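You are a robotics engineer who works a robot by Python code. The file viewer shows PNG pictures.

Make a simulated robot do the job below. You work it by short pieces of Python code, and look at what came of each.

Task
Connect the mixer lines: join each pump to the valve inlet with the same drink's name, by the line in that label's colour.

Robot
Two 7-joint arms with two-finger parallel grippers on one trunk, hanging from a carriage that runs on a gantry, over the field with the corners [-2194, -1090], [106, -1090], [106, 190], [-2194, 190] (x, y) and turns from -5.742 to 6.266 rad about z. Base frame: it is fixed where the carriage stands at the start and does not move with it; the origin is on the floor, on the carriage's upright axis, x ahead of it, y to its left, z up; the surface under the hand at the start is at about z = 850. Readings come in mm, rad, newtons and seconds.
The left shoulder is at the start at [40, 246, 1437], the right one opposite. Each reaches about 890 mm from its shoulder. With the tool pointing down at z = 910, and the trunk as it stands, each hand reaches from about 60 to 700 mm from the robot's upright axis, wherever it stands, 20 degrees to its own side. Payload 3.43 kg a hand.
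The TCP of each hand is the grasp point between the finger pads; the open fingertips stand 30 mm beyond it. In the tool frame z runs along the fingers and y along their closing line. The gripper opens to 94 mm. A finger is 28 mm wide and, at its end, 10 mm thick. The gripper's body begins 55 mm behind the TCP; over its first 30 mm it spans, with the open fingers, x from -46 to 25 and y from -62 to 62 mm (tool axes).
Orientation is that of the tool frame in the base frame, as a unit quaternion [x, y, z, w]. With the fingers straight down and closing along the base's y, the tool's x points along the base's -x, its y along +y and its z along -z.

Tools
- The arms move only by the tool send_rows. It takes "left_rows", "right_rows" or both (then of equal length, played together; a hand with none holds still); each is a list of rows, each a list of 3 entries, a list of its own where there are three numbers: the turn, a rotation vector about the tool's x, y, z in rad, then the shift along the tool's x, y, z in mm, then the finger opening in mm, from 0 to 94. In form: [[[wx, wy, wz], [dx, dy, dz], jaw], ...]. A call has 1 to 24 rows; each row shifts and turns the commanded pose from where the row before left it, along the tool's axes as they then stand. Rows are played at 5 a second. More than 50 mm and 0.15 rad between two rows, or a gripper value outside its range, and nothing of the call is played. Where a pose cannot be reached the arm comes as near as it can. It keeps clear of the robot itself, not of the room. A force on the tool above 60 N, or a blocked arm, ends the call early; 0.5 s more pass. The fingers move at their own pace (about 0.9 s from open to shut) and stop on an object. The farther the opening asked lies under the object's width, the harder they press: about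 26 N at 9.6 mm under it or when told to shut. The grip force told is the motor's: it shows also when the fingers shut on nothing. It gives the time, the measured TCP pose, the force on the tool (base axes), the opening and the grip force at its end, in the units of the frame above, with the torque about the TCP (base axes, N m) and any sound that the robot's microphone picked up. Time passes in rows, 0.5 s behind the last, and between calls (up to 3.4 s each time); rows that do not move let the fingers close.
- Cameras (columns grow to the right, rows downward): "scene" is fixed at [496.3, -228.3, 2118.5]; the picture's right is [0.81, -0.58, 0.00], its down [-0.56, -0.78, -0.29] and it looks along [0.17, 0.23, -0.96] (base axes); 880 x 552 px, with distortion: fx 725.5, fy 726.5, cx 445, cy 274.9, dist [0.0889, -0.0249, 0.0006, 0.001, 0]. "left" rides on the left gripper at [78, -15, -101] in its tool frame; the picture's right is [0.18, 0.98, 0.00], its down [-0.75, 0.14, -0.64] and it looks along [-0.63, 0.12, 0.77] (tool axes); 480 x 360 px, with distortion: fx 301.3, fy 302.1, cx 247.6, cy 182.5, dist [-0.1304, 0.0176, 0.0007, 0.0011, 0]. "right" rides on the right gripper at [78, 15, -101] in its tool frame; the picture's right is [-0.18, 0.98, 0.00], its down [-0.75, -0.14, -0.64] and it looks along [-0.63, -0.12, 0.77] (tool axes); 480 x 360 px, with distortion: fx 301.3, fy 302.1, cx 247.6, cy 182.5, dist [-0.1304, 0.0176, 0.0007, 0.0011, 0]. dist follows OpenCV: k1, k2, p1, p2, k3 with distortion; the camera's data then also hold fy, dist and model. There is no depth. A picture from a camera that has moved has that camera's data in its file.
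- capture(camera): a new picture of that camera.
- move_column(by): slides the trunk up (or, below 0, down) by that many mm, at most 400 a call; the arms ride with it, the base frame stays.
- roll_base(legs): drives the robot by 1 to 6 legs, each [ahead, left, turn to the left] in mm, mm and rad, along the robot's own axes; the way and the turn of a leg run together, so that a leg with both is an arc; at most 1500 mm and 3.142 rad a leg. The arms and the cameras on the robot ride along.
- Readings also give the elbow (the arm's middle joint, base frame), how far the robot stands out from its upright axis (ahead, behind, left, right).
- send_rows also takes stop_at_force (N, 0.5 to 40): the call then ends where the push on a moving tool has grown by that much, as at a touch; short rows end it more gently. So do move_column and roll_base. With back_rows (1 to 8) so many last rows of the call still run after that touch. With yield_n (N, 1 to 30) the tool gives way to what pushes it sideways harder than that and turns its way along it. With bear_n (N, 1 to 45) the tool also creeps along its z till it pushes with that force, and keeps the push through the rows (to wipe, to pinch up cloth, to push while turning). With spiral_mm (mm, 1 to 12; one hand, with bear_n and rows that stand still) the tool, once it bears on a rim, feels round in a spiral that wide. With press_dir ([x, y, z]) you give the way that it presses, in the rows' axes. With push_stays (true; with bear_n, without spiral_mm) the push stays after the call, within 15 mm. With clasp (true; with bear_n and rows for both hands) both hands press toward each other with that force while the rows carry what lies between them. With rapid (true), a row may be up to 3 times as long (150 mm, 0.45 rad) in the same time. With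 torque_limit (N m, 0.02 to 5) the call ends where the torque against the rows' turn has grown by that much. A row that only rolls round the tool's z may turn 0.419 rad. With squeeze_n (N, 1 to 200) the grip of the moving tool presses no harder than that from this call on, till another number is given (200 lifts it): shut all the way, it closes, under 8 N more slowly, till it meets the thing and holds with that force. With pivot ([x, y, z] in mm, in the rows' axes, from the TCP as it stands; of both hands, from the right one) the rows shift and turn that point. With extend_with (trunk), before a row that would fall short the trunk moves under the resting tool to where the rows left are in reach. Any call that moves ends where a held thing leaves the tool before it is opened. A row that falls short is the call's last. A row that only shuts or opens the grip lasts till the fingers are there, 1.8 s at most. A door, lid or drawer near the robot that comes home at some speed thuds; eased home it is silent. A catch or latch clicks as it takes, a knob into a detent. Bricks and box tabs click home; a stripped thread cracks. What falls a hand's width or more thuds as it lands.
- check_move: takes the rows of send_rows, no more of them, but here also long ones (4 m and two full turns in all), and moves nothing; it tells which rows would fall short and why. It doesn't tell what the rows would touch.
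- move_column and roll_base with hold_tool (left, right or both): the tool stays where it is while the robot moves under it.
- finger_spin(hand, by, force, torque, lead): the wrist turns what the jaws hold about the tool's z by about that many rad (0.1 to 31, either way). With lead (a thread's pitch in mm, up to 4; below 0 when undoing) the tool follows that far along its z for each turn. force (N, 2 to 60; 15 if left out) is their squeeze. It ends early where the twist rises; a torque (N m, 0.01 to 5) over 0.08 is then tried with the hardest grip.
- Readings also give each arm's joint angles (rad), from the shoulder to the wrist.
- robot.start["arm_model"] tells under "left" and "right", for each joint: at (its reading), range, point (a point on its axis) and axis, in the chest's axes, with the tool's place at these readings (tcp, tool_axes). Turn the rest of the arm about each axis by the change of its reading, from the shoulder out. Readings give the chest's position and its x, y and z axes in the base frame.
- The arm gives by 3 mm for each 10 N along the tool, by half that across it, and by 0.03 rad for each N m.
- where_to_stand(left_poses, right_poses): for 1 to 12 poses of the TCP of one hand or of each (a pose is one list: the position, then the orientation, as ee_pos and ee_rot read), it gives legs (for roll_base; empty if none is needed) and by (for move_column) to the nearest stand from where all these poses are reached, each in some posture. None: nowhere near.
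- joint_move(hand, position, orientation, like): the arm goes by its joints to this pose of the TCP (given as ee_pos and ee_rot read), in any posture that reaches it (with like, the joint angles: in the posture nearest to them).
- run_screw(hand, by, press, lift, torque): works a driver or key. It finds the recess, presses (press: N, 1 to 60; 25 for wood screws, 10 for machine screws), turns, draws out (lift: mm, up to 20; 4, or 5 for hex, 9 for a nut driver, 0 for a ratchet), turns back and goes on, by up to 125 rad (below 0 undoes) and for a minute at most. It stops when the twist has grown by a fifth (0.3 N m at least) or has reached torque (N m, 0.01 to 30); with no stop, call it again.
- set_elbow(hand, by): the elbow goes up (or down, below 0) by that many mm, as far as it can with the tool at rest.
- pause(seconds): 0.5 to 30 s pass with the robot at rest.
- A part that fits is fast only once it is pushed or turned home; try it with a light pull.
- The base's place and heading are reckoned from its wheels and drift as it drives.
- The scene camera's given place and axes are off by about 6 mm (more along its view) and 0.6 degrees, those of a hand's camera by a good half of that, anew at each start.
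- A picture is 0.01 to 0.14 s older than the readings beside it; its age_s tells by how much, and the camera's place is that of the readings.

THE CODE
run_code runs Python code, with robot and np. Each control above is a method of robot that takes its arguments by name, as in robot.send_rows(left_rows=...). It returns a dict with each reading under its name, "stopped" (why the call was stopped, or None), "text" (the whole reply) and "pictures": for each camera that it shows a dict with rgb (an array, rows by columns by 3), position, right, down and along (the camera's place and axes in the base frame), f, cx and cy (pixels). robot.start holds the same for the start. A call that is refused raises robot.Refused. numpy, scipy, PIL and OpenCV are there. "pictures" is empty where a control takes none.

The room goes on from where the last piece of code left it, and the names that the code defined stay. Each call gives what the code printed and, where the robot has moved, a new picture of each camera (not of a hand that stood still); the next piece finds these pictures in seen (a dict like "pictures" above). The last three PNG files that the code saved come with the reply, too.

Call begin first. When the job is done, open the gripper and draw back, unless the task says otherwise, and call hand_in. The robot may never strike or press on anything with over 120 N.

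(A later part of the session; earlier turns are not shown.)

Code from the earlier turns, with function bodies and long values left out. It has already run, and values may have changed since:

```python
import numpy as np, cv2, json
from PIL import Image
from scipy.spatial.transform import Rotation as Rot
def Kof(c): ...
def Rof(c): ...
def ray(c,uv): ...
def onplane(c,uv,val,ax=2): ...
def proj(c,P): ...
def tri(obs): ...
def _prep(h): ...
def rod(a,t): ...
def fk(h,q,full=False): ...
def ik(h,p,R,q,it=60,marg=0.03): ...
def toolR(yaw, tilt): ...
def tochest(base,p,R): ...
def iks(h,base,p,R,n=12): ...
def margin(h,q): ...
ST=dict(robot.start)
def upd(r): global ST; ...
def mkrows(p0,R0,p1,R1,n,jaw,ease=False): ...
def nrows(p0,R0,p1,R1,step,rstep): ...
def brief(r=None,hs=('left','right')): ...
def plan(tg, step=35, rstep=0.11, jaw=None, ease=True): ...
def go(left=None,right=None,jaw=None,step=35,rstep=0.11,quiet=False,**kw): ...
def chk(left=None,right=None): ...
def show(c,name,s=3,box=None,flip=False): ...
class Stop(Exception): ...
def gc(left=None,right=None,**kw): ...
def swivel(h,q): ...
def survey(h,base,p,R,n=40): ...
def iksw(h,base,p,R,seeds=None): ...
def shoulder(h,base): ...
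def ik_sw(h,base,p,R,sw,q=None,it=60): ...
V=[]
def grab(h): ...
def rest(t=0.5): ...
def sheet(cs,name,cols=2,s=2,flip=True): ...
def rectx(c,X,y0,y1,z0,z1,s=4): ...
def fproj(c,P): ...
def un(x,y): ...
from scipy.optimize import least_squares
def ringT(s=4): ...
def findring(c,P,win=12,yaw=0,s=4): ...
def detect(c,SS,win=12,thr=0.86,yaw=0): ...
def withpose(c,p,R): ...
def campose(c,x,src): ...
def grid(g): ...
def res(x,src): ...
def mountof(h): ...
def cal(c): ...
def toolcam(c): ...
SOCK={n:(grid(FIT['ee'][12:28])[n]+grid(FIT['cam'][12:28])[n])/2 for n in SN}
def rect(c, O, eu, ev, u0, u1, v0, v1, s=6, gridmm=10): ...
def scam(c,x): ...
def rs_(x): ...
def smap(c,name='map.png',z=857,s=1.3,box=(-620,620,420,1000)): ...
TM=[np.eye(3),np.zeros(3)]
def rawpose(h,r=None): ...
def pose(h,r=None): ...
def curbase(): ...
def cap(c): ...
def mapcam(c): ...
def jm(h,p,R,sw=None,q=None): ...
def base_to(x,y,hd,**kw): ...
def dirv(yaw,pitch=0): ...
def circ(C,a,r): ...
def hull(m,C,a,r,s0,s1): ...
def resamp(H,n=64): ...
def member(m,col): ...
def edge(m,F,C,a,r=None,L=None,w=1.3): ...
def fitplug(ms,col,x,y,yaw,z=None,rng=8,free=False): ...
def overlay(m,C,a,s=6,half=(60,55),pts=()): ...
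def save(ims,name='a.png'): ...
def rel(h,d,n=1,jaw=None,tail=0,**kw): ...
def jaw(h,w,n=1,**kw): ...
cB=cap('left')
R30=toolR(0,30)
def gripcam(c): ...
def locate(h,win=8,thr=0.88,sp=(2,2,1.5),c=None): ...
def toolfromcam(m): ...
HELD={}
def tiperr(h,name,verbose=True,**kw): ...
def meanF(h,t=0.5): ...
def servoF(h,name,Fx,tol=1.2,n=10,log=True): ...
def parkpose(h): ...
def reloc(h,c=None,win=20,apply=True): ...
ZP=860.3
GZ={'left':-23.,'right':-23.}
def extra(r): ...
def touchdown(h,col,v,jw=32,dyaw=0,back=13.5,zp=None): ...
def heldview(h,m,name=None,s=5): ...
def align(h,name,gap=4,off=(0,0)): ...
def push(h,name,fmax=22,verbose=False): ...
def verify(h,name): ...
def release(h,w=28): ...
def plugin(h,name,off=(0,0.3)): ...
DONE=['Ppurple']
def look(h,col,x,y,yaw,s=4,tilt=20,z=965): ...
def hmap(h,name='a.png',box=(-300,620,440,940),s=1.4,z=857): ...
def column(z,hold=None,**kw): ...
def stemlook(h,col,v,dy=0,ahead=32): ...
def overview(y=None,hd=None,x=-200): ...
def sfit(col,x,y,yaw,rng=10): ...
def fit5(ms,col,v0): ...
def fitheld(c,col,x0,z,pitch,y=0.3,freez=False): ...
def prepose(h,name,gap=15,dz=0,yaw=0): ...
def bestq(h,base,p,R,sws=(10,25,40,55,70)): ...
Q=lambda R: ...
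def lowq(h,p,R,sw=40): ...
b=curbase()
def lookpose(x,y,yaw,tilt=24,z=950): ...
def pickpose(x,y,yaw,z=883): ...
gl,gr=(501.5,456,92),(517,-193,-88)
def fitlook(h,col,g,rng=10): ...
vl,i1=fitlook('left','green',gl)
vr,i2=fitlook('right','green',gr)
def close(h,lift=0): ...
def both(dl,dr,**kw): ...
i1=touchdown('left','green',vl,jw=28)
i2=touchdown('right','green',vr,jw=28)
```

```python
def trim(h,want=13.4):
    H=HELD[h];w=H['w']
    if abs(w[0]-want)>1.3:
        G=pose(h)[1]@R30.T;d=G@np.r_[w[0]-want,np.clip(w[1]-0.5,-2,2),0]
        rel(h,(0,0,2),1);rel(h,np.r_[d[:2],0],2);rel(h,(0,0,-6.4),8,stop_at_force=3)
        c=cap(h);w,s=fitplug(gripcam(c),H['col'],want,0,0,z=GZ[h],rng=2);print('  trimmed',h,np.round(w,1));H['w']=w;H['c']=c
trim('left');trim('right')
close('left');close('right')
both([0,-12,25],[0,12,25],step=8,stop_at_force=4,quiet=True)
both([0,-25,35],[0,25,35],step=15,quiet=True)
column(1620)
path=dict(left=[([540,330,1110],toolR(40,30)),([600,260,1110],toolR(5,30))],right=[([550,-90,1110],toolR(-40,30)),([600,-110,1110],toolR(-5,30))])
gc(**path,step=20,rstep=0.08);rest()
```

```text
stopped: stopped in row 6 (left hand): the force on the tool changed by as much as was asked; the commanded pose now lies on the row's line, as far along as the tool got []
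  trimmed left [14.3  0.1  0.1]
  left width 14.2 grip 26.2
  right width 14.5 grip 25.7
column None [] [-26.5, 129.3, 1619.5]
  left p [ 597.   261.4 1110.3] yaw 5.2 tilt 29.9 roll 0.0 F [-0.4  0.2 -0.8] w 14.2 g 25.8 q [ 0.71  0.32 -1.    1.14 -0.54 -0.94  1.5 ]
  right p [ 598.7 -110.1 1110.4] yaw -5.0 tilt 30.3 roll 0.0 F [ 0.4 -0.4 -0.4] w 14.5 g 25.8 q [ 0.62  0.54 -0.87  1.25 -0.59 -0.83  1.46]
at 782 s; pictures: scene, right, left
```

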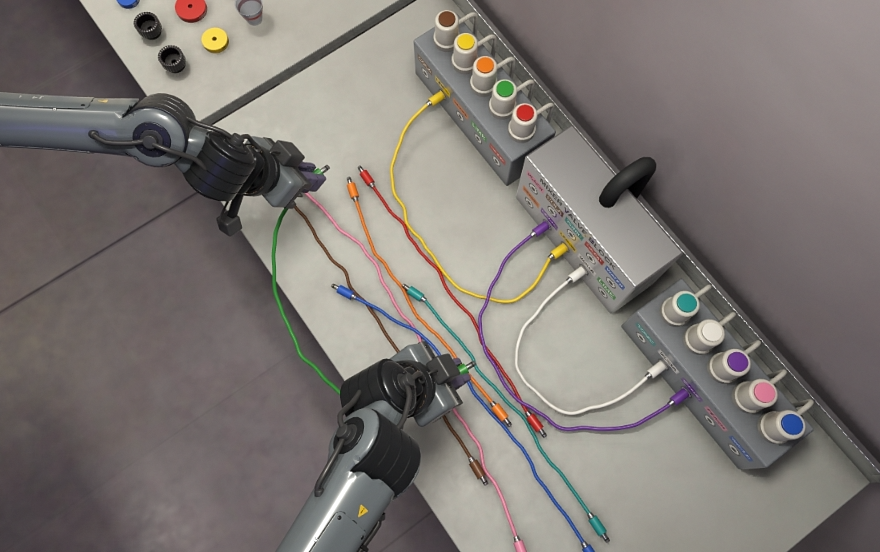

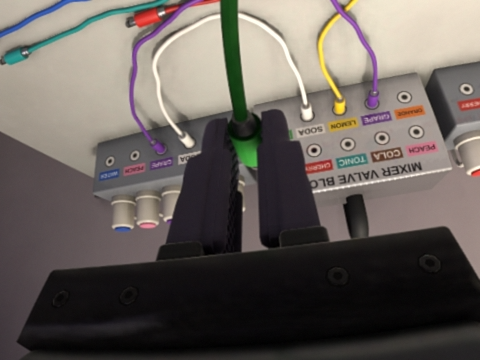

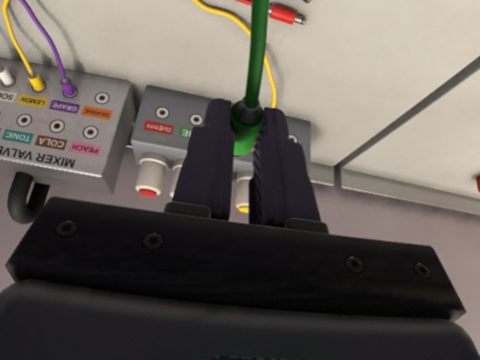

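```python
base_to(98,70,0)
column(1430,'both');brief()
base_to(98,70,-22,hold_tool='both');brief()
pl=[prepose('left','Pgreen',25,110),prepose('left','Pgreen',14)];pr=[([735,-130,1090],toolR(0,30)),([735,-125,1060],toolR(0,30))]
print(chk(left=pl+[prepose('left','Pgreen',-22)],right=pr)['text'])
```

```text
base None [] [  97.1   70.7    0.8 1620.6]
column None [] [98.2, 71.1, 1428.5]
  left p [ 722.8  202.4 1109.8] yaw 5.1 tilt 29.9 roll -0.1 F [0.2 0.2 0. ] w 14.2 g 26.6 q [ 0.71  0.11 -0.33  1.4  -1.43 -1.45  1.81]
  right p [ 722.1 -170.2 1111.3] yaw -5.1 tilt 30.3 roll 0.1 F [ 0.2  0.2 -0.3] w 14.5 g 26.5 q [ 0.78  0.51 -0.52  1.51 -1.47 -1.05  1.99]
base None [] [  98.    71.2  -22.4 1428.5]
  left p [ 723.4  197.3 1109.2] yaw 4.5 tilt 30.0 roll -0.1 F [-0.1 -0.6  0.1] w 14.2 g 26.3 q [ 0.39 -0.1   0.54  1.85 -1.44 -1.81  1.29]
  right p [ 721.1 -173.8 1111.2] yaw -5.4 tilt 30.4 roll -0.2 F [0.1 0.4 1. ] w 14.5 g 26.3 q [ 1.01  0.06 -0.81  1.06 -1.08 -0.99  1.52]
every row is in reach
at 792 s; pictures: scene, right, left
```

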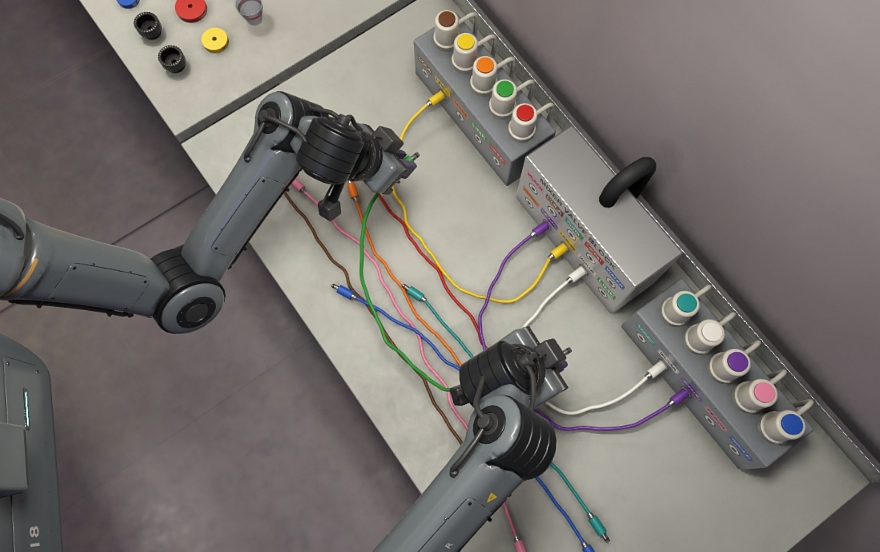

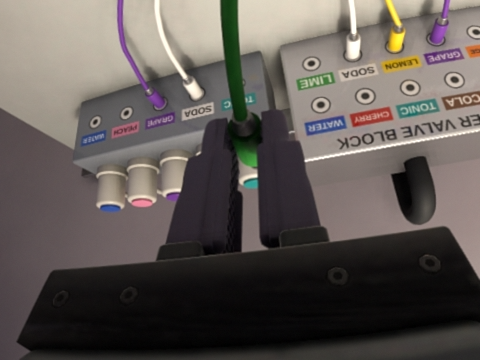

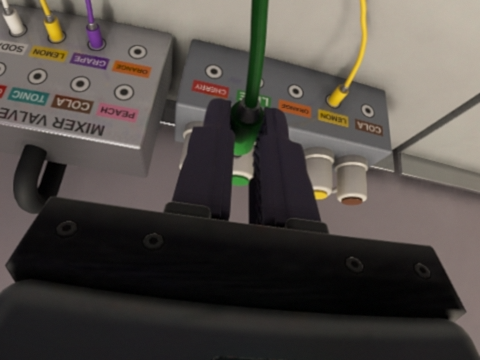

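```python
print(ST['left_elbow'])
gc(left=pl[0],right=pr[0],step=22);print(ST['left_elbow'])
gc(left=pl[1],right=pr[1],step=18);rest();print(ST['left_elbow'])
e,m,n=tiperr('left','Pgreen',win=12)
plugin('left','Pgreen',off=(-0.1,0.3))
```

```text
[363.1, 206.9, 1127.7]
  left p [ 852.6  238.7 1034.1] yaw 0.1 tilt 29.8 roll -0.1 F [-0.4 -0.7 -1. ] w 14.2 g 25.9 q [ 0.49  0.51 -0.04  1.29 -0.85 -1.14  1.2 ]
  right p [ 734.4 -130.  1089.1] yaw -0.0 tilt 30.0 roll 0.0 F [ 0.1 -0.4  0.2] w 14.5 g 26.1 q [ 1.03 -0.02 -0.88  0.94 -0.97 -0.92  1.4 ]
[443.4, 371.0, 1182.2]
  left p [867.3 238.9 925.4] yaw 0.1 tilt 29.9 roll 0.2 F [-0.6 -0.2 -0.1] w 14.2 g 26.3 q [ 0.52  0.51 -0.3   0.97 -0.48 -0.85  1.01]
  right p [ 735.9 -125.7 1061.5] yaw -0.0 tilt 30.0 roll 0.0 F [-0.1 -0.2 -0.2] w 14.5 g 26.2 q [ 1.01 -0.03 -0.93  0.9  -0.88 -0.88  1.34]
[449.4, 361.4, 1183.0]
  tip-socket [-11.8   0.8   1. ] axis yaw 0.2 pitch -0.1 rings 3 corr [ 0.5 -0.2 -0.1] rms 0.07
  aligned [-4.1  0.1  0.1] rings 2
  stopped: None ['heard: snap']
  depth/force -1.2/1 0.6/0 2.6/3 3.2/4 6.7/4 7.3/6 8.0/9 8.7/10 10.9/9 12.4/10 13.0/15 snap True e [13.  -0.2 -0.2] F [-14.59  -0.13   5.73]
  pull F [ 3.87  0.21 -1.41] e [12.9 -0.2  0.9]
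Pgreen OK 7
at 830 s; pictures: scene, right, left, a.png
```

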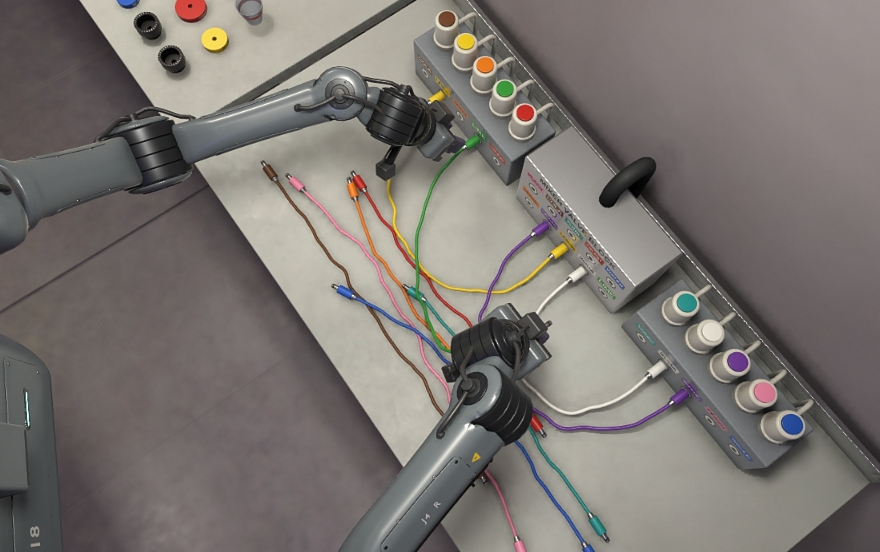

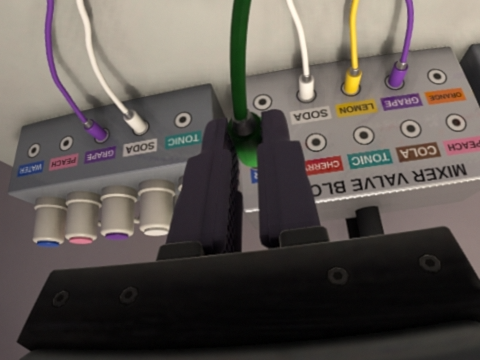

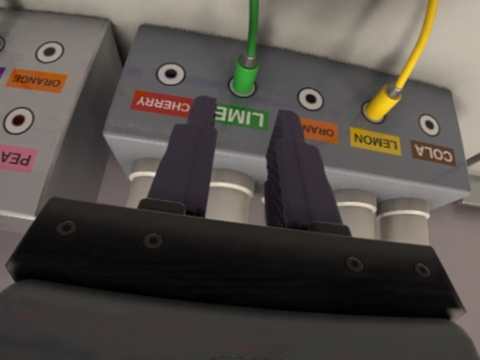

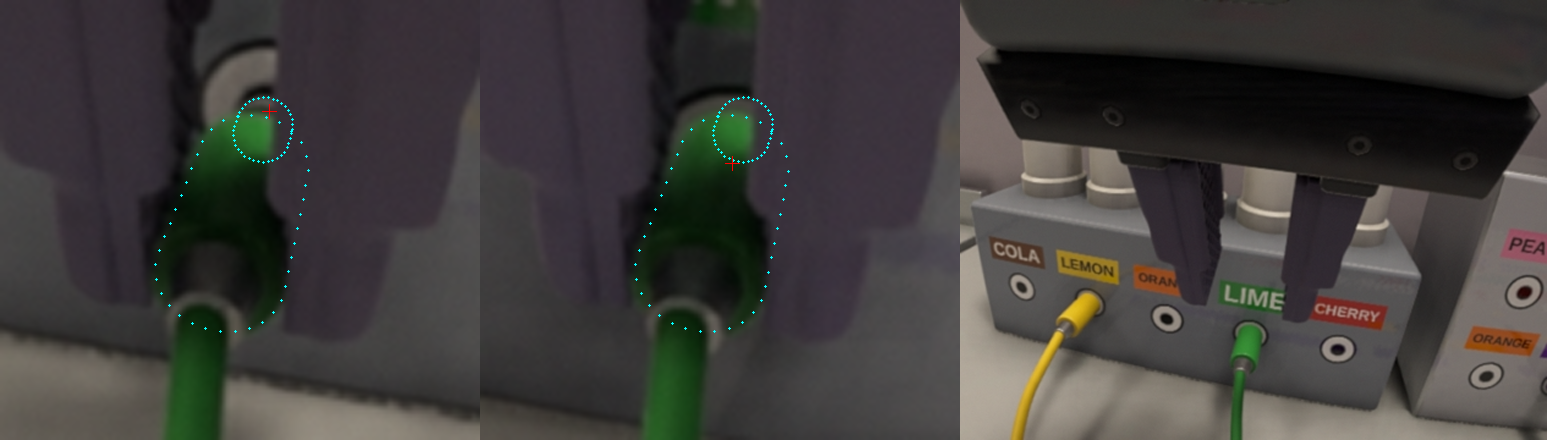

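```python
LS=3
def patch(m,P,hw,hh):
    A,B=np.meshgrid(np.arange(-hw*LS,hw*LS+.1)/LS,np.arange(-hh*LS,hh*LS+.1)/LS)
    uv=fproj(m,P+A[...,None]*np.array([0,1.,0])+B[...,None]*np.array([0,0,1.]))
    inside=(uv[...,0]>0)&(uv[...,0]<479)&(uv[...,1]>0)&(uv[...,1]<359)
    return cv2.remap(m['rgb'].astype('f4'),uv[...,0].astype('f4'),uv[...,1].astype('f4'),cv2.INTER_CUBIC),inside
def refined(c):
    m=cal(c);d=c['det'];P=np.array([SOCK[n] for n in d]);U=np.array([f[0] for f in d.values()]);R0=Rof(m)
    mk=lambda x:withpose(m,m['position']+x[:3],Rot.from_rotvec(x[3:]/1000).as_matrix()@R0)
    f=least_squares(lambda x:np.r_[((fproj(mk(x),P)-U)/0.1).ravel(),x/np.r_[1,1,1,2,2,2]],np.zeros(6));return mk(f.x)
VR=[refined(c) for c in V]
ncc=lambda a,b:float(cv2.matchTemplate(a,b,cv2.TM_CCOEFF_NORMED)[0,0])
LAB={}
for n,S in SOCK.items():
    for sd,dy in(('l',12.5),('r',-12.5)):
        P=S+[0,dy,28];ps=[]
        for m in VR:
            p,ins=patch(m,P,13,11)
            if ins.all() and p.mean()>45:
                ps.append((p,np.linalg.norm(fproj(m,P+[0,5,0])-fproj(m,P))*np.linalg.norm(fproj(m,P+[0,0,5])-fproj(m,P))))
        M=np.array([[ncc(a[0],b[0]) for a in ps] for b in ps]);cnt=(M>0.88).sum(1)
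        ok=[i for i in range(len(ps)) if cnt[i]>=max(2,0.6*cnt.max())]
        if ok: i=max(ok,key=lambda i:ps[i][1]);LAB[n+sd]=(P,ps[i][0])
print(len(LAB))
T_=[np.clip(v[1][::-1,::-1],0,255).astype('u1') for v in LAB.values()]
while len(T_)%10:T_.append(T_[0]*0)
Image.fromarray(np.vstack([np.hstack(T_[i:i+10]) for i in range(0,len(T_),10)])).save('b.png')
def findlab(m,k,win):
    P,T=LAB[k];cu=fproj(m,P)
    if not(12<cu[0]<468 and 12<cu[1]<260):return None
    im,ins=patch(m,P,13+win,11+win);r=cv2.matchTemplate(im,T,cv2.TM_CCOEFF_NORMED);j,i=np.unravel_index(r.argmax(),r.shape)
    if not(0<i<r.shape[1]-1 and 0<j<r.shape[0]-1):return None
    di=0.5*(r[j,i-1]-r[j,i+1])/(r[j,i-1]-2*r[j,i]+r[j,i+1]);dj=0.5*(r[j-1,i]-r[j+1,i])/(r[j-1,i]-2*r[j,i]+r[j+1,i])
    Q=P+np.array([0,(i+di)/LS-win,(j+dj)/LS-win]);return fproj(m,Q),float(r[j,i]),Q
def marks(m,win,thr=0.88):
    d=detect(m,{n:P for n,P in SOCK.items() if n not in DONE},win,thr);P=[SOCK[n] for n in d];U=[f[0] for f in d.values()];W=[0.25]*len(d)
    for k in LAB:
        f=findlab(m,k,min(win,8))
        if f and f[1]>0.9:P.append(LAB[k][0]);U.append(f[0]);W.append(0.45)
    return np.array(P),np.array(U),np.array(W)
def locate(h,win=8,thr=0.88,sp=(2,2,1.5),c=None):
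    c=c or cap(h);m=mapcam(c);P,U,W=marks(m,win,thr)
    if not len(P): return c,m,0
    R0=Rof(m);mk=lambda x:withpose(m,m['position']+x[:3],Rot.from_rotvec(x[3:]/1000).as_matrix()@R0)
    f=least_squares(lambda x:np.r_[((fproj(mk(x),P)-U)/W[:,None]).ravel(),x/np.r_[sp,3,3,4]],np.zeros(6),loss='soft_l1',f_scale=1.5)
    mm=mk(f.x);mm['corr']=f.x;mm['rms']=np.sqrt(np.mean((fproj(mm,P)-U)**2))
    return c,mm,len(P)
def reloc(h,c=None,win=12,apply=True):
    c=c or cap(h);m=mapcam(c);P,U,W=marks(m,win)
    if len(P)<3: print('  reloc: marks',len(P));return c
    R0=Rof(m);mk=lambda x:withpose(m,m['position']+x[:3],Rot.from_rotvec(x[3:]/1000).as_matrix()@R0)
    f=least_squares(lambda x:np.r_[((fproj(mk(x),P)-U)/W[:,None]).ravel(),x/np.r_[6,6,1,1.5,1.5,4]],np.zeros(6),loss='soft_l1',f_scale=1.5);x=f.x
    print('  reloc',len(P),np.round(x,1),'rms %.2f'%np.sqrt(np.mean((fproj(mk(x),P)-U)**2)))
    if apply:
        Rz=Rot.from_euler('z',x[5]/1000).as_matrix();o=m['position'];TM[1]=Rz@(TM[1]-o)+o+np.r_[x[:2],0];TM[0]=Rz@TM[0]
    return c
reloc('left',apply=False);reloc('right',apply=False)
gc(left=([730,330,1040],toolR(0,30)))
base_to(98,70,20,hold_tool='right');brief()
print(chk(right=[prepose('right','Vgreen',25,110),prepose('right','Vgreen',14),prepose('right','Vgreen',-22)])['text'])
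```

```text
40
  reloc 13 [-0.5 -0.4  0.3  0.  -0.2 -0.1] rms 0.05
  reloc 27 [ 0.4  0.5  0.8 -0.8 -0.4  0.5] rms 0.04
  left p [ 729.6  329.9 1042.4] yaw -0.0 tilt 30.3 roll -0.1 F [ 0.8 -0.1  0.4] w 28.4 g 0.0 q [ 0.07  0.52  0.37  1.76 -1.31 -1.14  1.48]
base None [] [  98.    69.9   20.9 1427.7]
  left p [ 379.7  693.  1042. ] yaw 43.5 tilt 30.1 roll 0.1 F [-0.6  0.5 -0.1] w 28.4 g 0.0 q [ 0.08  0.52  0.37  1.76 -1.32 -1.14  1.48]
  right p [ 739.4 -116.  1060.5] yaw 1.3 tilt 30.0 roll -0.1 F [ 0.   0.1 -0.7] w 14.5 g 26.1 q [ 0.42  0.9  -0.38  1.75 -1.28 -0.91  2.05]
every row is in reach
at 838 s; pictures: scene, right, left, b.png
```

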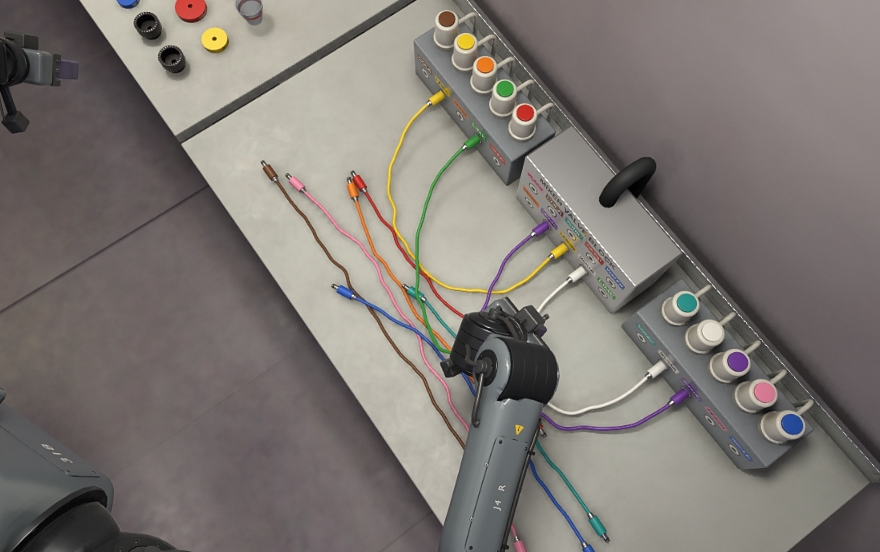

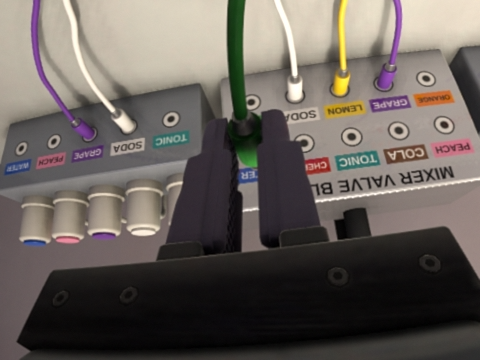

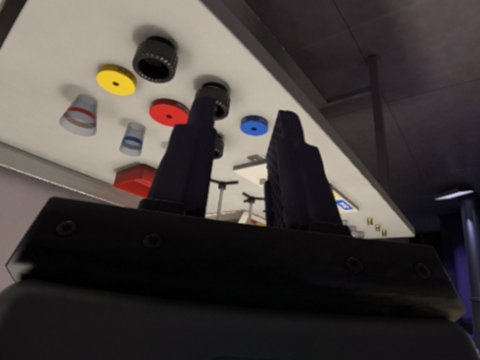

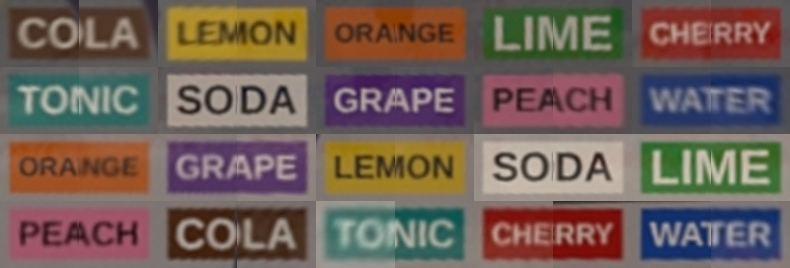

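```python
gc(right=[prepose('right','Vgreen',30,190),prepose('right','Vgreen',18,70),prepose('right','Vgreen',14)],step=20);rest()
e,m,n=tiperr('right','Vgreen')
plugin('right','Vgreen',off=(0,0.6))
```

```text
right p [ 865.4 -124.4  921.7] yaw 0.5 tilt 29.8 roll -0.0 F [ 0.   0.8 -0.9] w 14.5 g 25.8 q [ 0.67  0.64 -0.66  0.9  -0.6  -0.66  1.33]
  tip-socket [-14.    0.4   2.8] axis yaw 0.4 pitch -0.2 rings 7 corr [-0.3  0.3  0.1] rms 0.04
  aligned [-4.1  0.1 -0.5] rings 7
  stopped: None ['heard: snap']
  depth/force -1.2/0 0.7/1 2.0/3 3.8/3 5.5/3 6.9/8 7.5/9 8.3/12 10.0/9 12.0/9 12.3/13 12.4/15 snap True e [12.4  0.  -0. ] F [-15.19  -0.56   1.69]
  pull F [ 3.04 -1.11  1.04] e [12.2  0.   0.4]
Vgreen OK 8
at 882 s; pictures: scene, right, a.png
```

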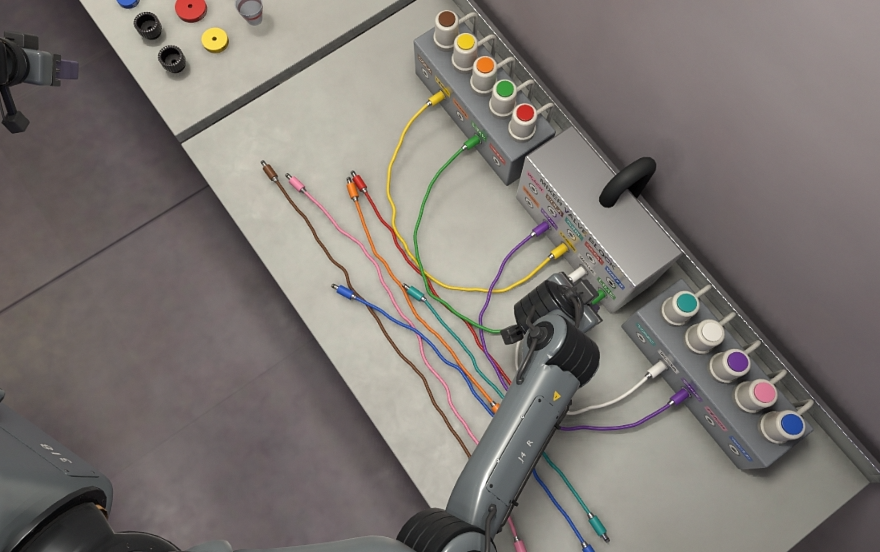

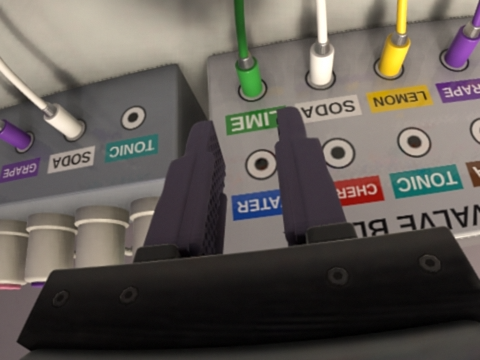

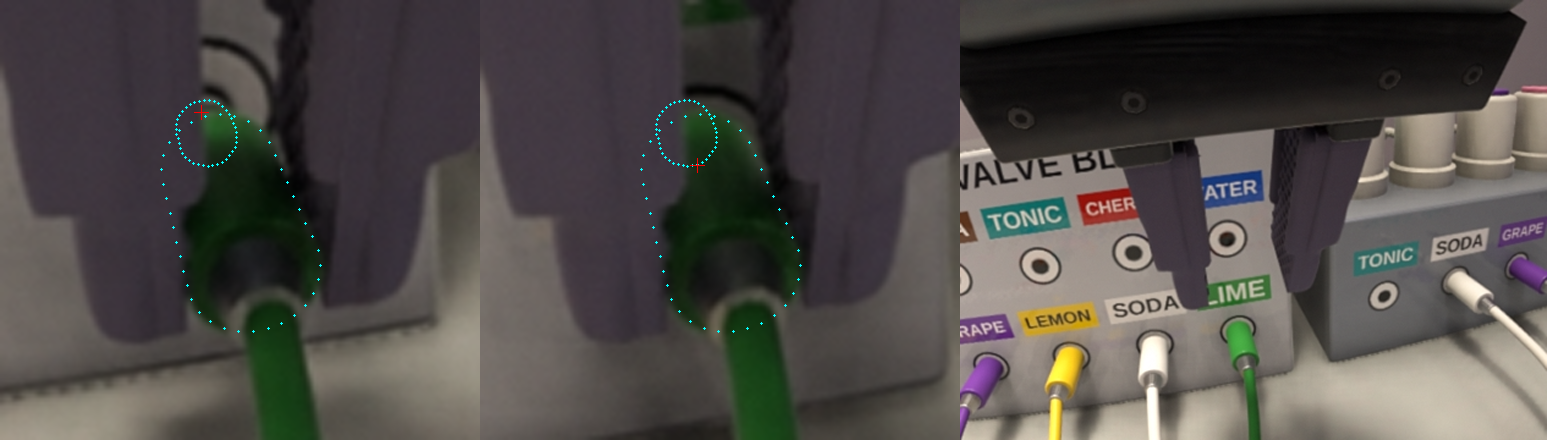

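```python
def readypose(h):
    b=curbase();s=1 if h=='left' else -1
    return np.array([b[0],b[1],0])+Rot.from_euler('z',b[2]).apply([540,300*s,b[3]-450]),toolR(np.degrees(b[2])+30*s,30)
def ready(last):
    p,R=pose(last);gc(**{last:(p+[-70,0,20],R)},quiet=True)
    column(1580)
    gc(left=readypose('left'),right=readypose('right'),quiet=True)
    for h in('left','right'):
        sw=swivel(h,np.array(ST[h+'_joint angles']));print(h,'swivel',round(sw),np.array(ST[h+'_joint angles']))
ready('right');sc_=overview(0,0)
```

```text
column None [] [97.4, 71.1, 1579.3]
left swivel 40 [ 0.23  0.5  -0.34  1.68 -0.64 -1.33  1.54]
right swivel 55 [ 0.42  0.62 -0.57  1.62 -1.   -1.23  2.06]
base None [] [-200.5   -0.3    0.5 1579.3]
at 891 s; pictures: scene, right, left, map.png
```

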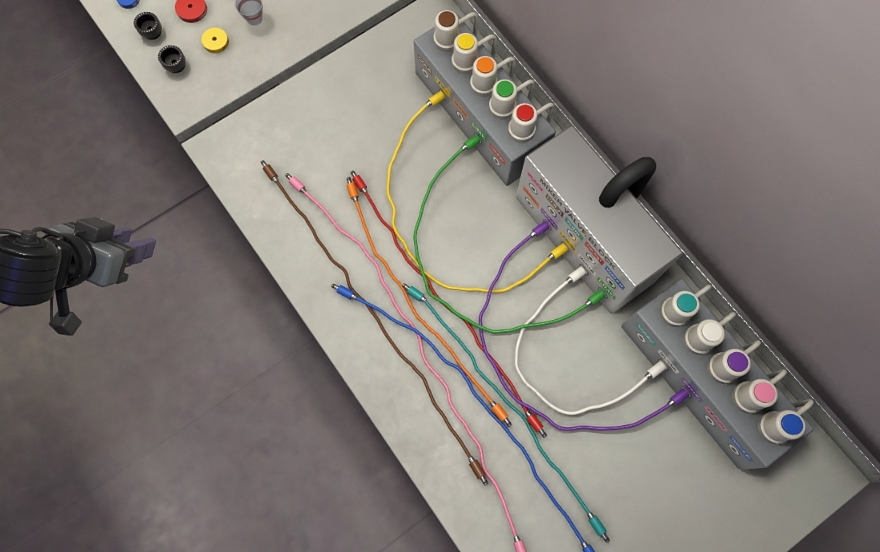

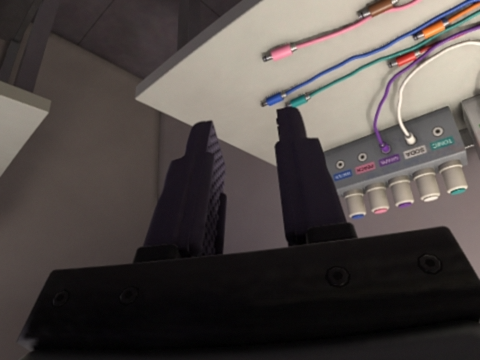

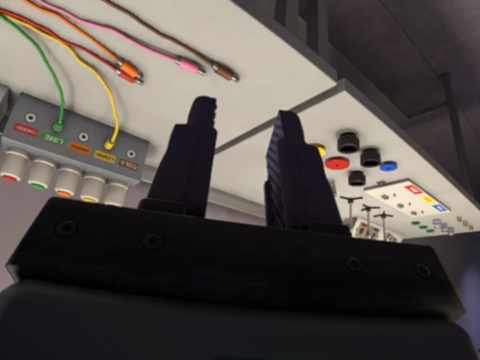

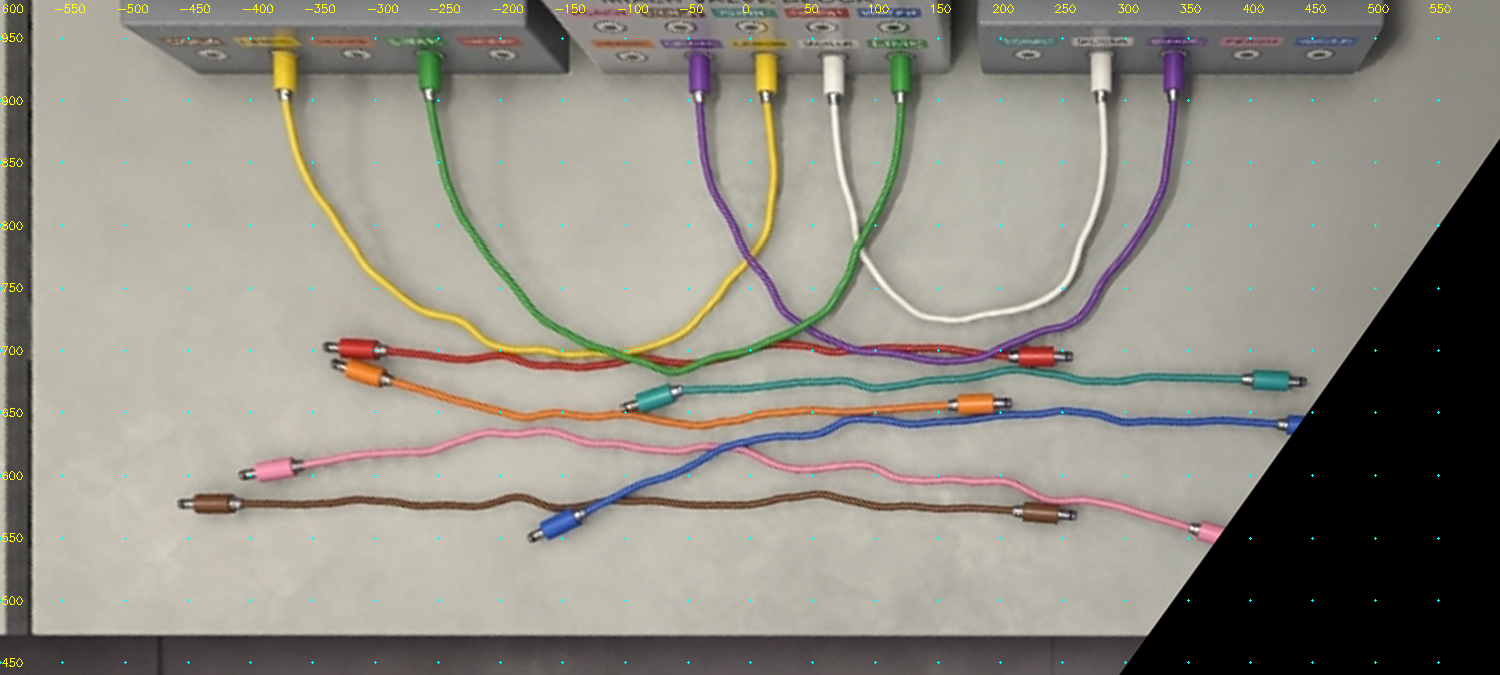

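```python
base_to(65,-150,0);column(1445)
gl,gr=(560,152,112),(639,-436,-92)
print(chk(left=[lookpose(*gl),pickpose(*gl),pickpose(545,148,108)],right=[lookpose(*gr),pickpose(*gr)])['text'])
gc(left=lookpose(*gl),right=lookpose(*gr),jaw=60);rest()
vl,i1=fitlook('left','blue',gl);vr,i2=fitlook('right','blue',gr);save([i1,i2])
```

```text
base None [] [  65.1 -150.2    0.5 1579.9]
column None [] [65.8, -150.2, 1445.6]
every row is in reach
  left p [573.2 119.5 950.2] yaw 112.1 tilt 24.1 roll 0.4 F [-0.2  0.2  0.3] w 60.3 g 0.1 q [ 0.39  0.2  -0.43  1.29  0.04 -1.86  2.2 ]
  right p [ 641.2 -402.6  950.9] yaw -92.0 tilt 24.0 roll -0.2 F [-0.4  1.2  0.1] w 60.3 g 0.2 q [ 0.57  0.17 -0.39  1.04 -0.56 -1.68  2.41]
  left plug [560.7 151.5 114.8] 0.39
  right plug [ 640.2 -444.2  -93.6] 0.34
at 899 s; pictures: scene, right, left, a.png
```

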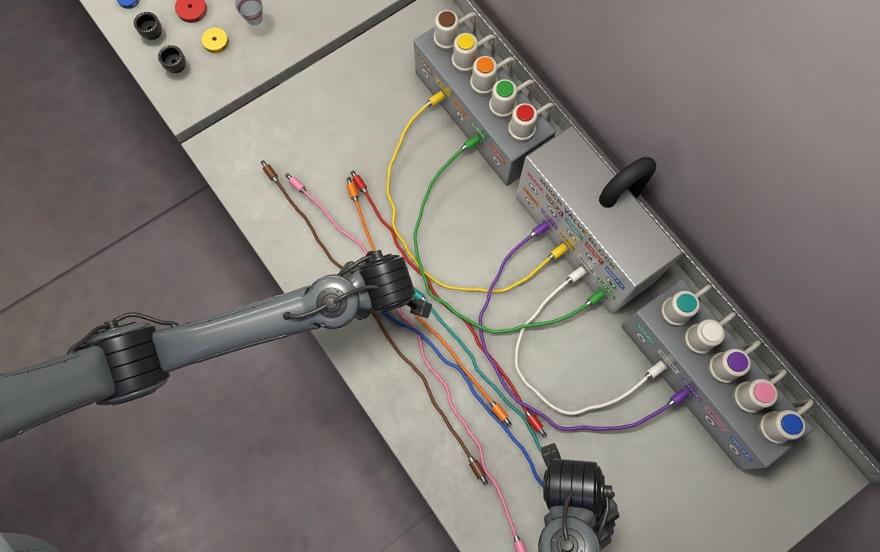

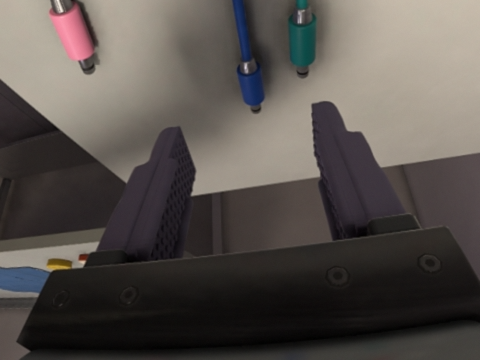

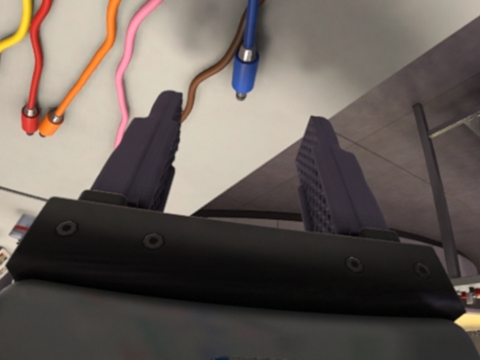

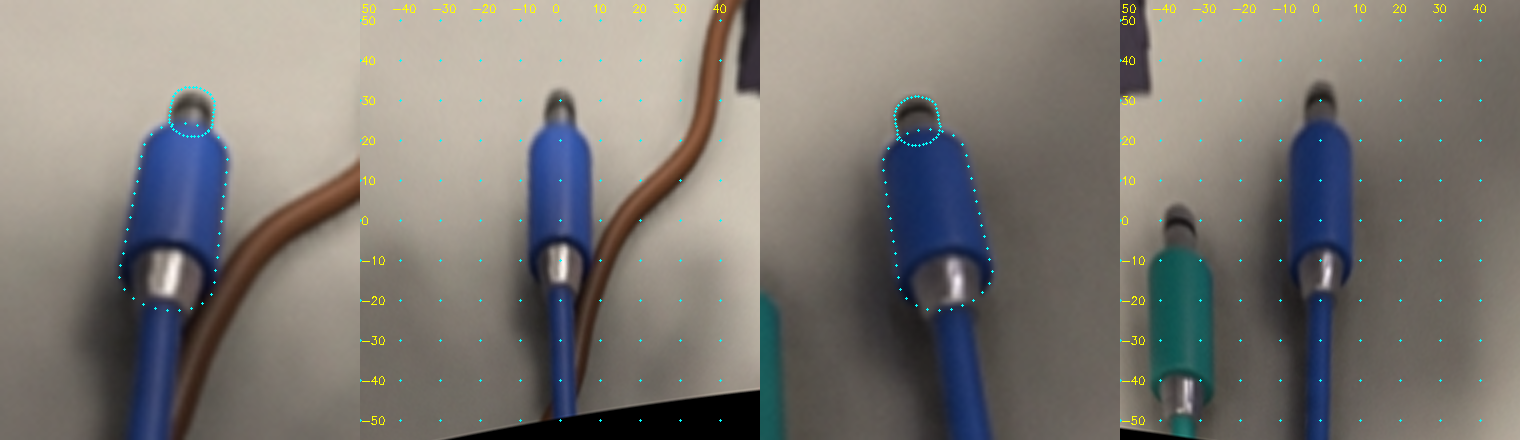

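```python
def sweepdown(h,col,v,shift,jw=23,dyaw=0,back=13.5,fwd=0,zs=890.5):
    yaw=v[2]+dyaw;a=dirv(yaw);Rg=toolR(yaw,30);xy=np.array(v[:2])-back*a[:2]
    gc(**{h:[(np.r_[xy,930],Rg),(np.r_[xy,905],Rg)]},jaw=jw,step=20,quiet=True,stop_at_force=6);rest()
    c=cap(h);w,s=fitplug(gripcam(c),col,back,0,-dyaw,z=ZP-pose(h)[0][2],rng=4);print('  in hand frame',np.round(w,1),round(s,2))
    G=pose(h)[1]@R30.T;d=G@np.r_[np.clip(0.5*(w[0]-back),-2,2),np.clip(w[1]-0.3,-4,4),0]
    rel(h,np.r_[d[:2],0],2);r=rel(h,(0,0,zs-pose(h)[0][2]),8,stop_at_force=3)
    rel(h,np.r_[(G@[fwd,shift,0])[:2],0],10,stop_at_force=4)
    r=rel(h,(0,0,-12.8),16,stop_at_force=3);brief(hs=(h,))
    c=cap(h);g=gripcam(c);w,s=fitplug(g,col,back,0,0,z=GZ[h],rng=4);print('  at touch',np.round(w,1),round(s,2))
    HELD[h]=dict(c=c,w=w,col=col)
    return overlay(g,np.array([w[0],w[1],GZ[h]]),dirv(w[2]),4,(60,55))
i1=sweepdown('left','blue',vl,20,dyaw=-3)
i2=touchdown('right','blue',vr,jw=26)
for h in('left','right'):print(h,fitheld(HELD[h]['c'],'blue',13.5,-23,0,y=HELD[h]['w'][1]))
save([i1,i2])
```

```text
in hand frame [12.  -0.8  2.9] 0.3
  stopped: stopped in row 12 (left hand): the force on the tool changed by as much as was asked; the commanded pose now lies on the row's line, as far along as the tool got []
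  left p [548.1 131.2 883.8] yaw 112.0 tilt 29.8 roll -0.2 F [-0.2 -0.1  0.2] w 23.2 g 0.1 q [ 0.38  0.22 -0.56  1.13  0.09 -1.73  2.26]
  at touch [12.9 -0.4 11.4] 0.28
  in hand frame [ 9.6  3.3 -0.2] 0.28
  stopped: stopped in row 12 (right hand): the force on the tool changed by as much as was asked; the commanded pose now lies on the row's line, as far along as the tool got []
  right p [ 641.2 -428.4  883.2] yaw -93.5 tilt 29.7 roll -0.1 F [ 0.1 -0.5  1.1] w 26.4 g 0.2 q [ 0.68  0.17 -0.65  0.7  -0.39 -1.45  2.41]
  at touch [14.9  1.   0.3] 0.27
left (array([13.14, -0.39, 11.36, -1.43]), np.float64(0.28790929913520813))
right (array([14.97,  1.05,  0.33,  0.78]), np.float64(0.26752445101737976))
at 918 s; pictures: scene, right, left, a.png
```

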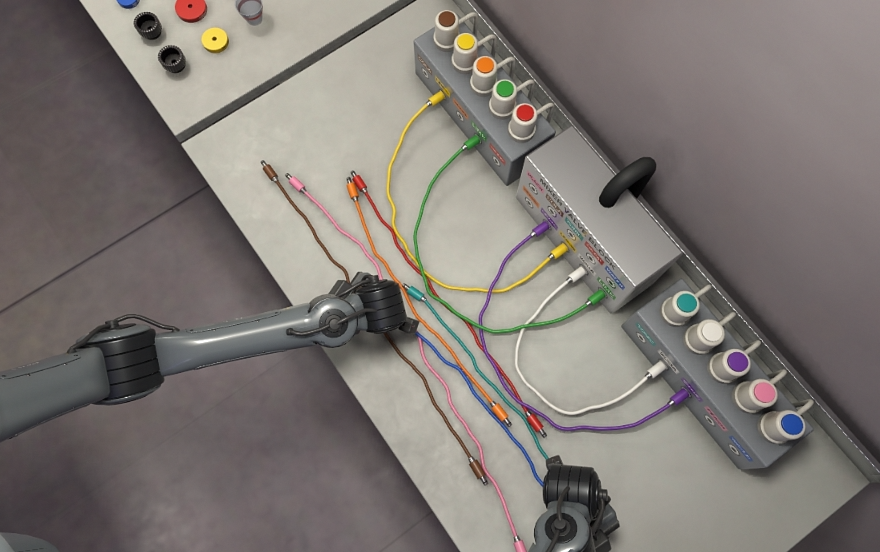

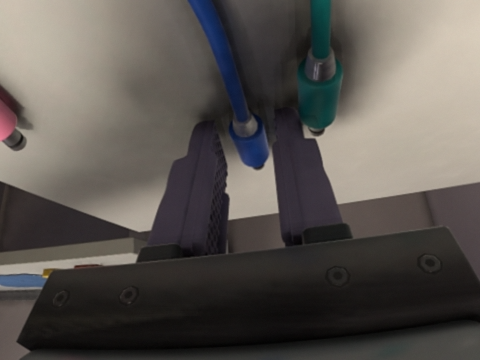

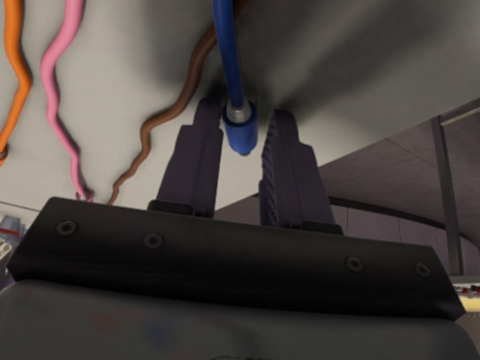

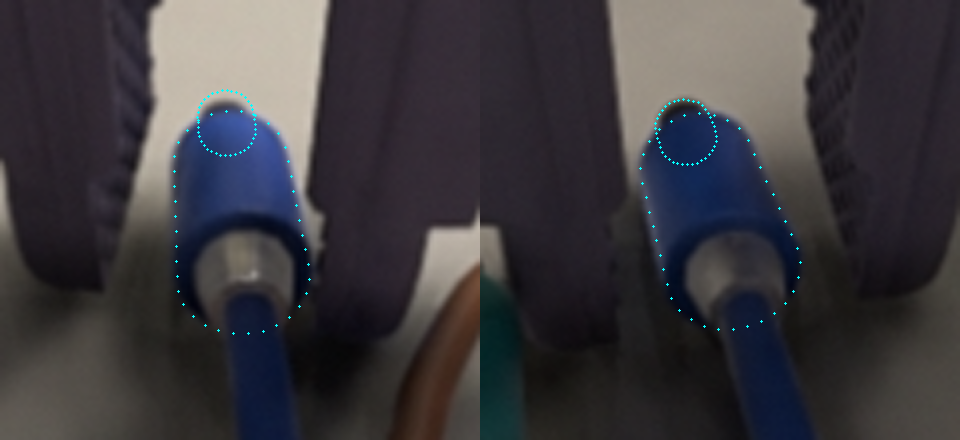

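```python
close('left');close('right')
def hv(h,s=6):
    H=HELD[h];g=gripcam(cap(h));return overlay(g,H['tip']-27.2*H['ax'],H['ax'],s,(35,45))
print(fitheld(HELD['left']['cB'],'blue',13,-23,-2,y=0.6))
save([hv('left'),overlay(gripcam(cB),np.array([12.9,0.6,-23]),dirv(0),6,(35,45)),hv('right')])
```

```text
left width 14.6 grip 26.1
  right width 14.6 grip 26.2
(array([12.22,  0.91, -0.22, -0.44]), np.float64(0.18888883292675018))
at 920 s; pictures: scene, right, left, a.png
```

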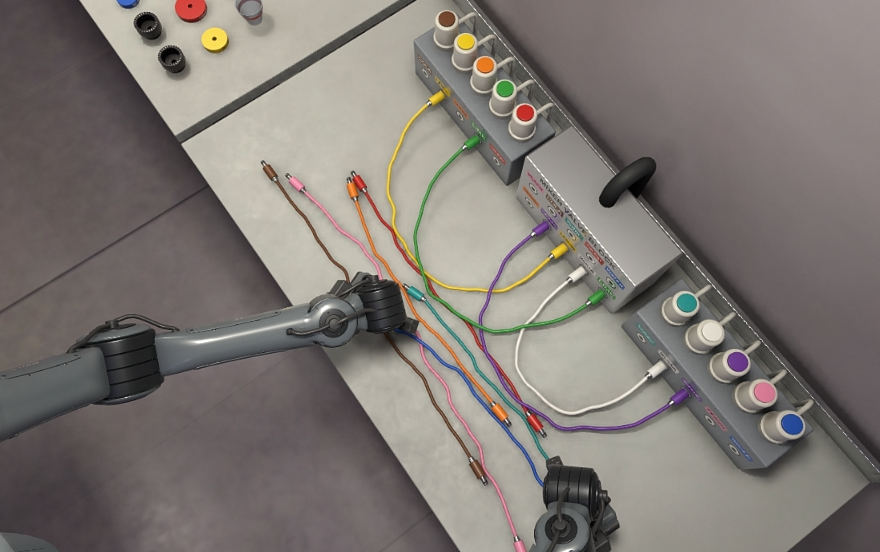

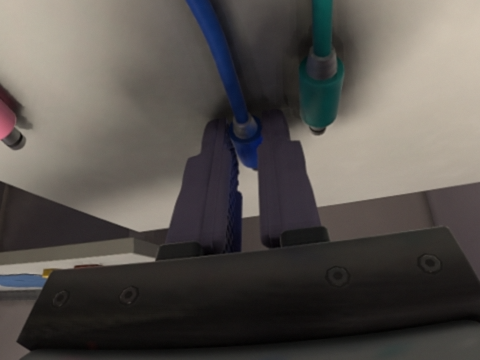

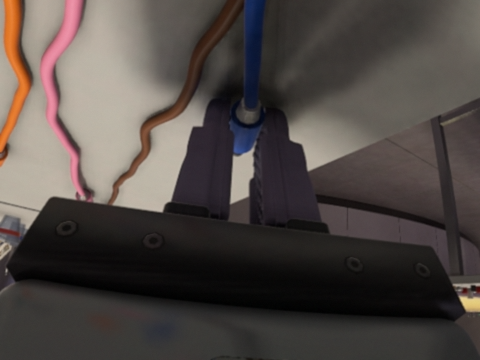

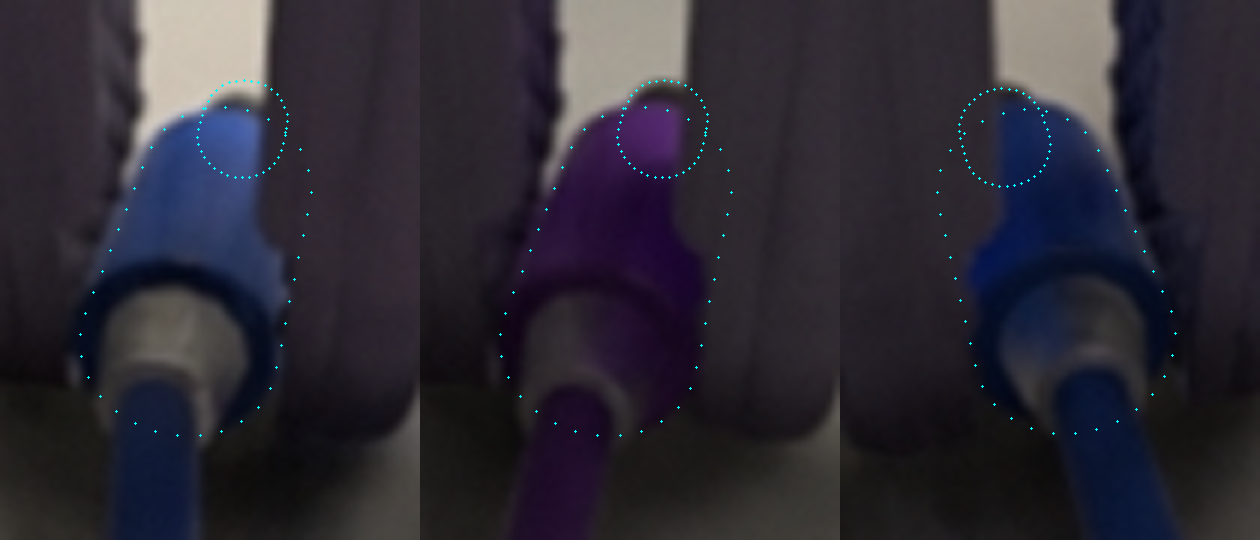

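```python
HELD['left']['tip']=HELD['left']['tip']+[-0.4,0,-0.5]
def lift2(width,ycen,dx=590):
    both([0,-6,25],[0,6,25],step=8,stop_at_force=4,quiet=True)
    both([0,-15,25],[0,15,25],step=15,quiet=True,stop_at_force=4)
    column(1620,stop_at_force=4)
    b=curbase();pl,pr=pose('left')[0],pose('right')[0];z=1120
    el=np.array([b[0]+dx,b[1]+width/2,z]);er=np.array([b[0]+dx,b[1]-width/2,z])
    gc(left=[((pl+el)/2,toolR(45,30)),(el,toolR(3,30))],right=[((pr+er)/2,toolR(-45,30)),(er,toolR(-3,30))],step=20,rstep=0.08)
    base_to(98,ycen,0);rest()
lift2(340,-285)
```

```text
column None [] [66.3, -149.6, 1619.8]
  left p [ 658.1   21.8 1122.3] yaw 3.2 tilt 30.3 roll 0.1 F [0.2 0.5 0.1] w 14.6 g 26.1 q [ 0.55  0.44 -0.84  1.38 -0.57 -1.    1.41]
  right p [ 655.9 -320.1 1120.1] yaw -3.0 tilt 29.9 roll -0.0 F [-0.9 -0.4  0.2] w 14.6 g 25.4 q [ 0.75  0.53 -1.15  1.36 -0.68 -0.87  1.76]
base None [] [  95.1 -281.8    0.4 1621.1]
at 944 s; pictures: scene, right, left
```

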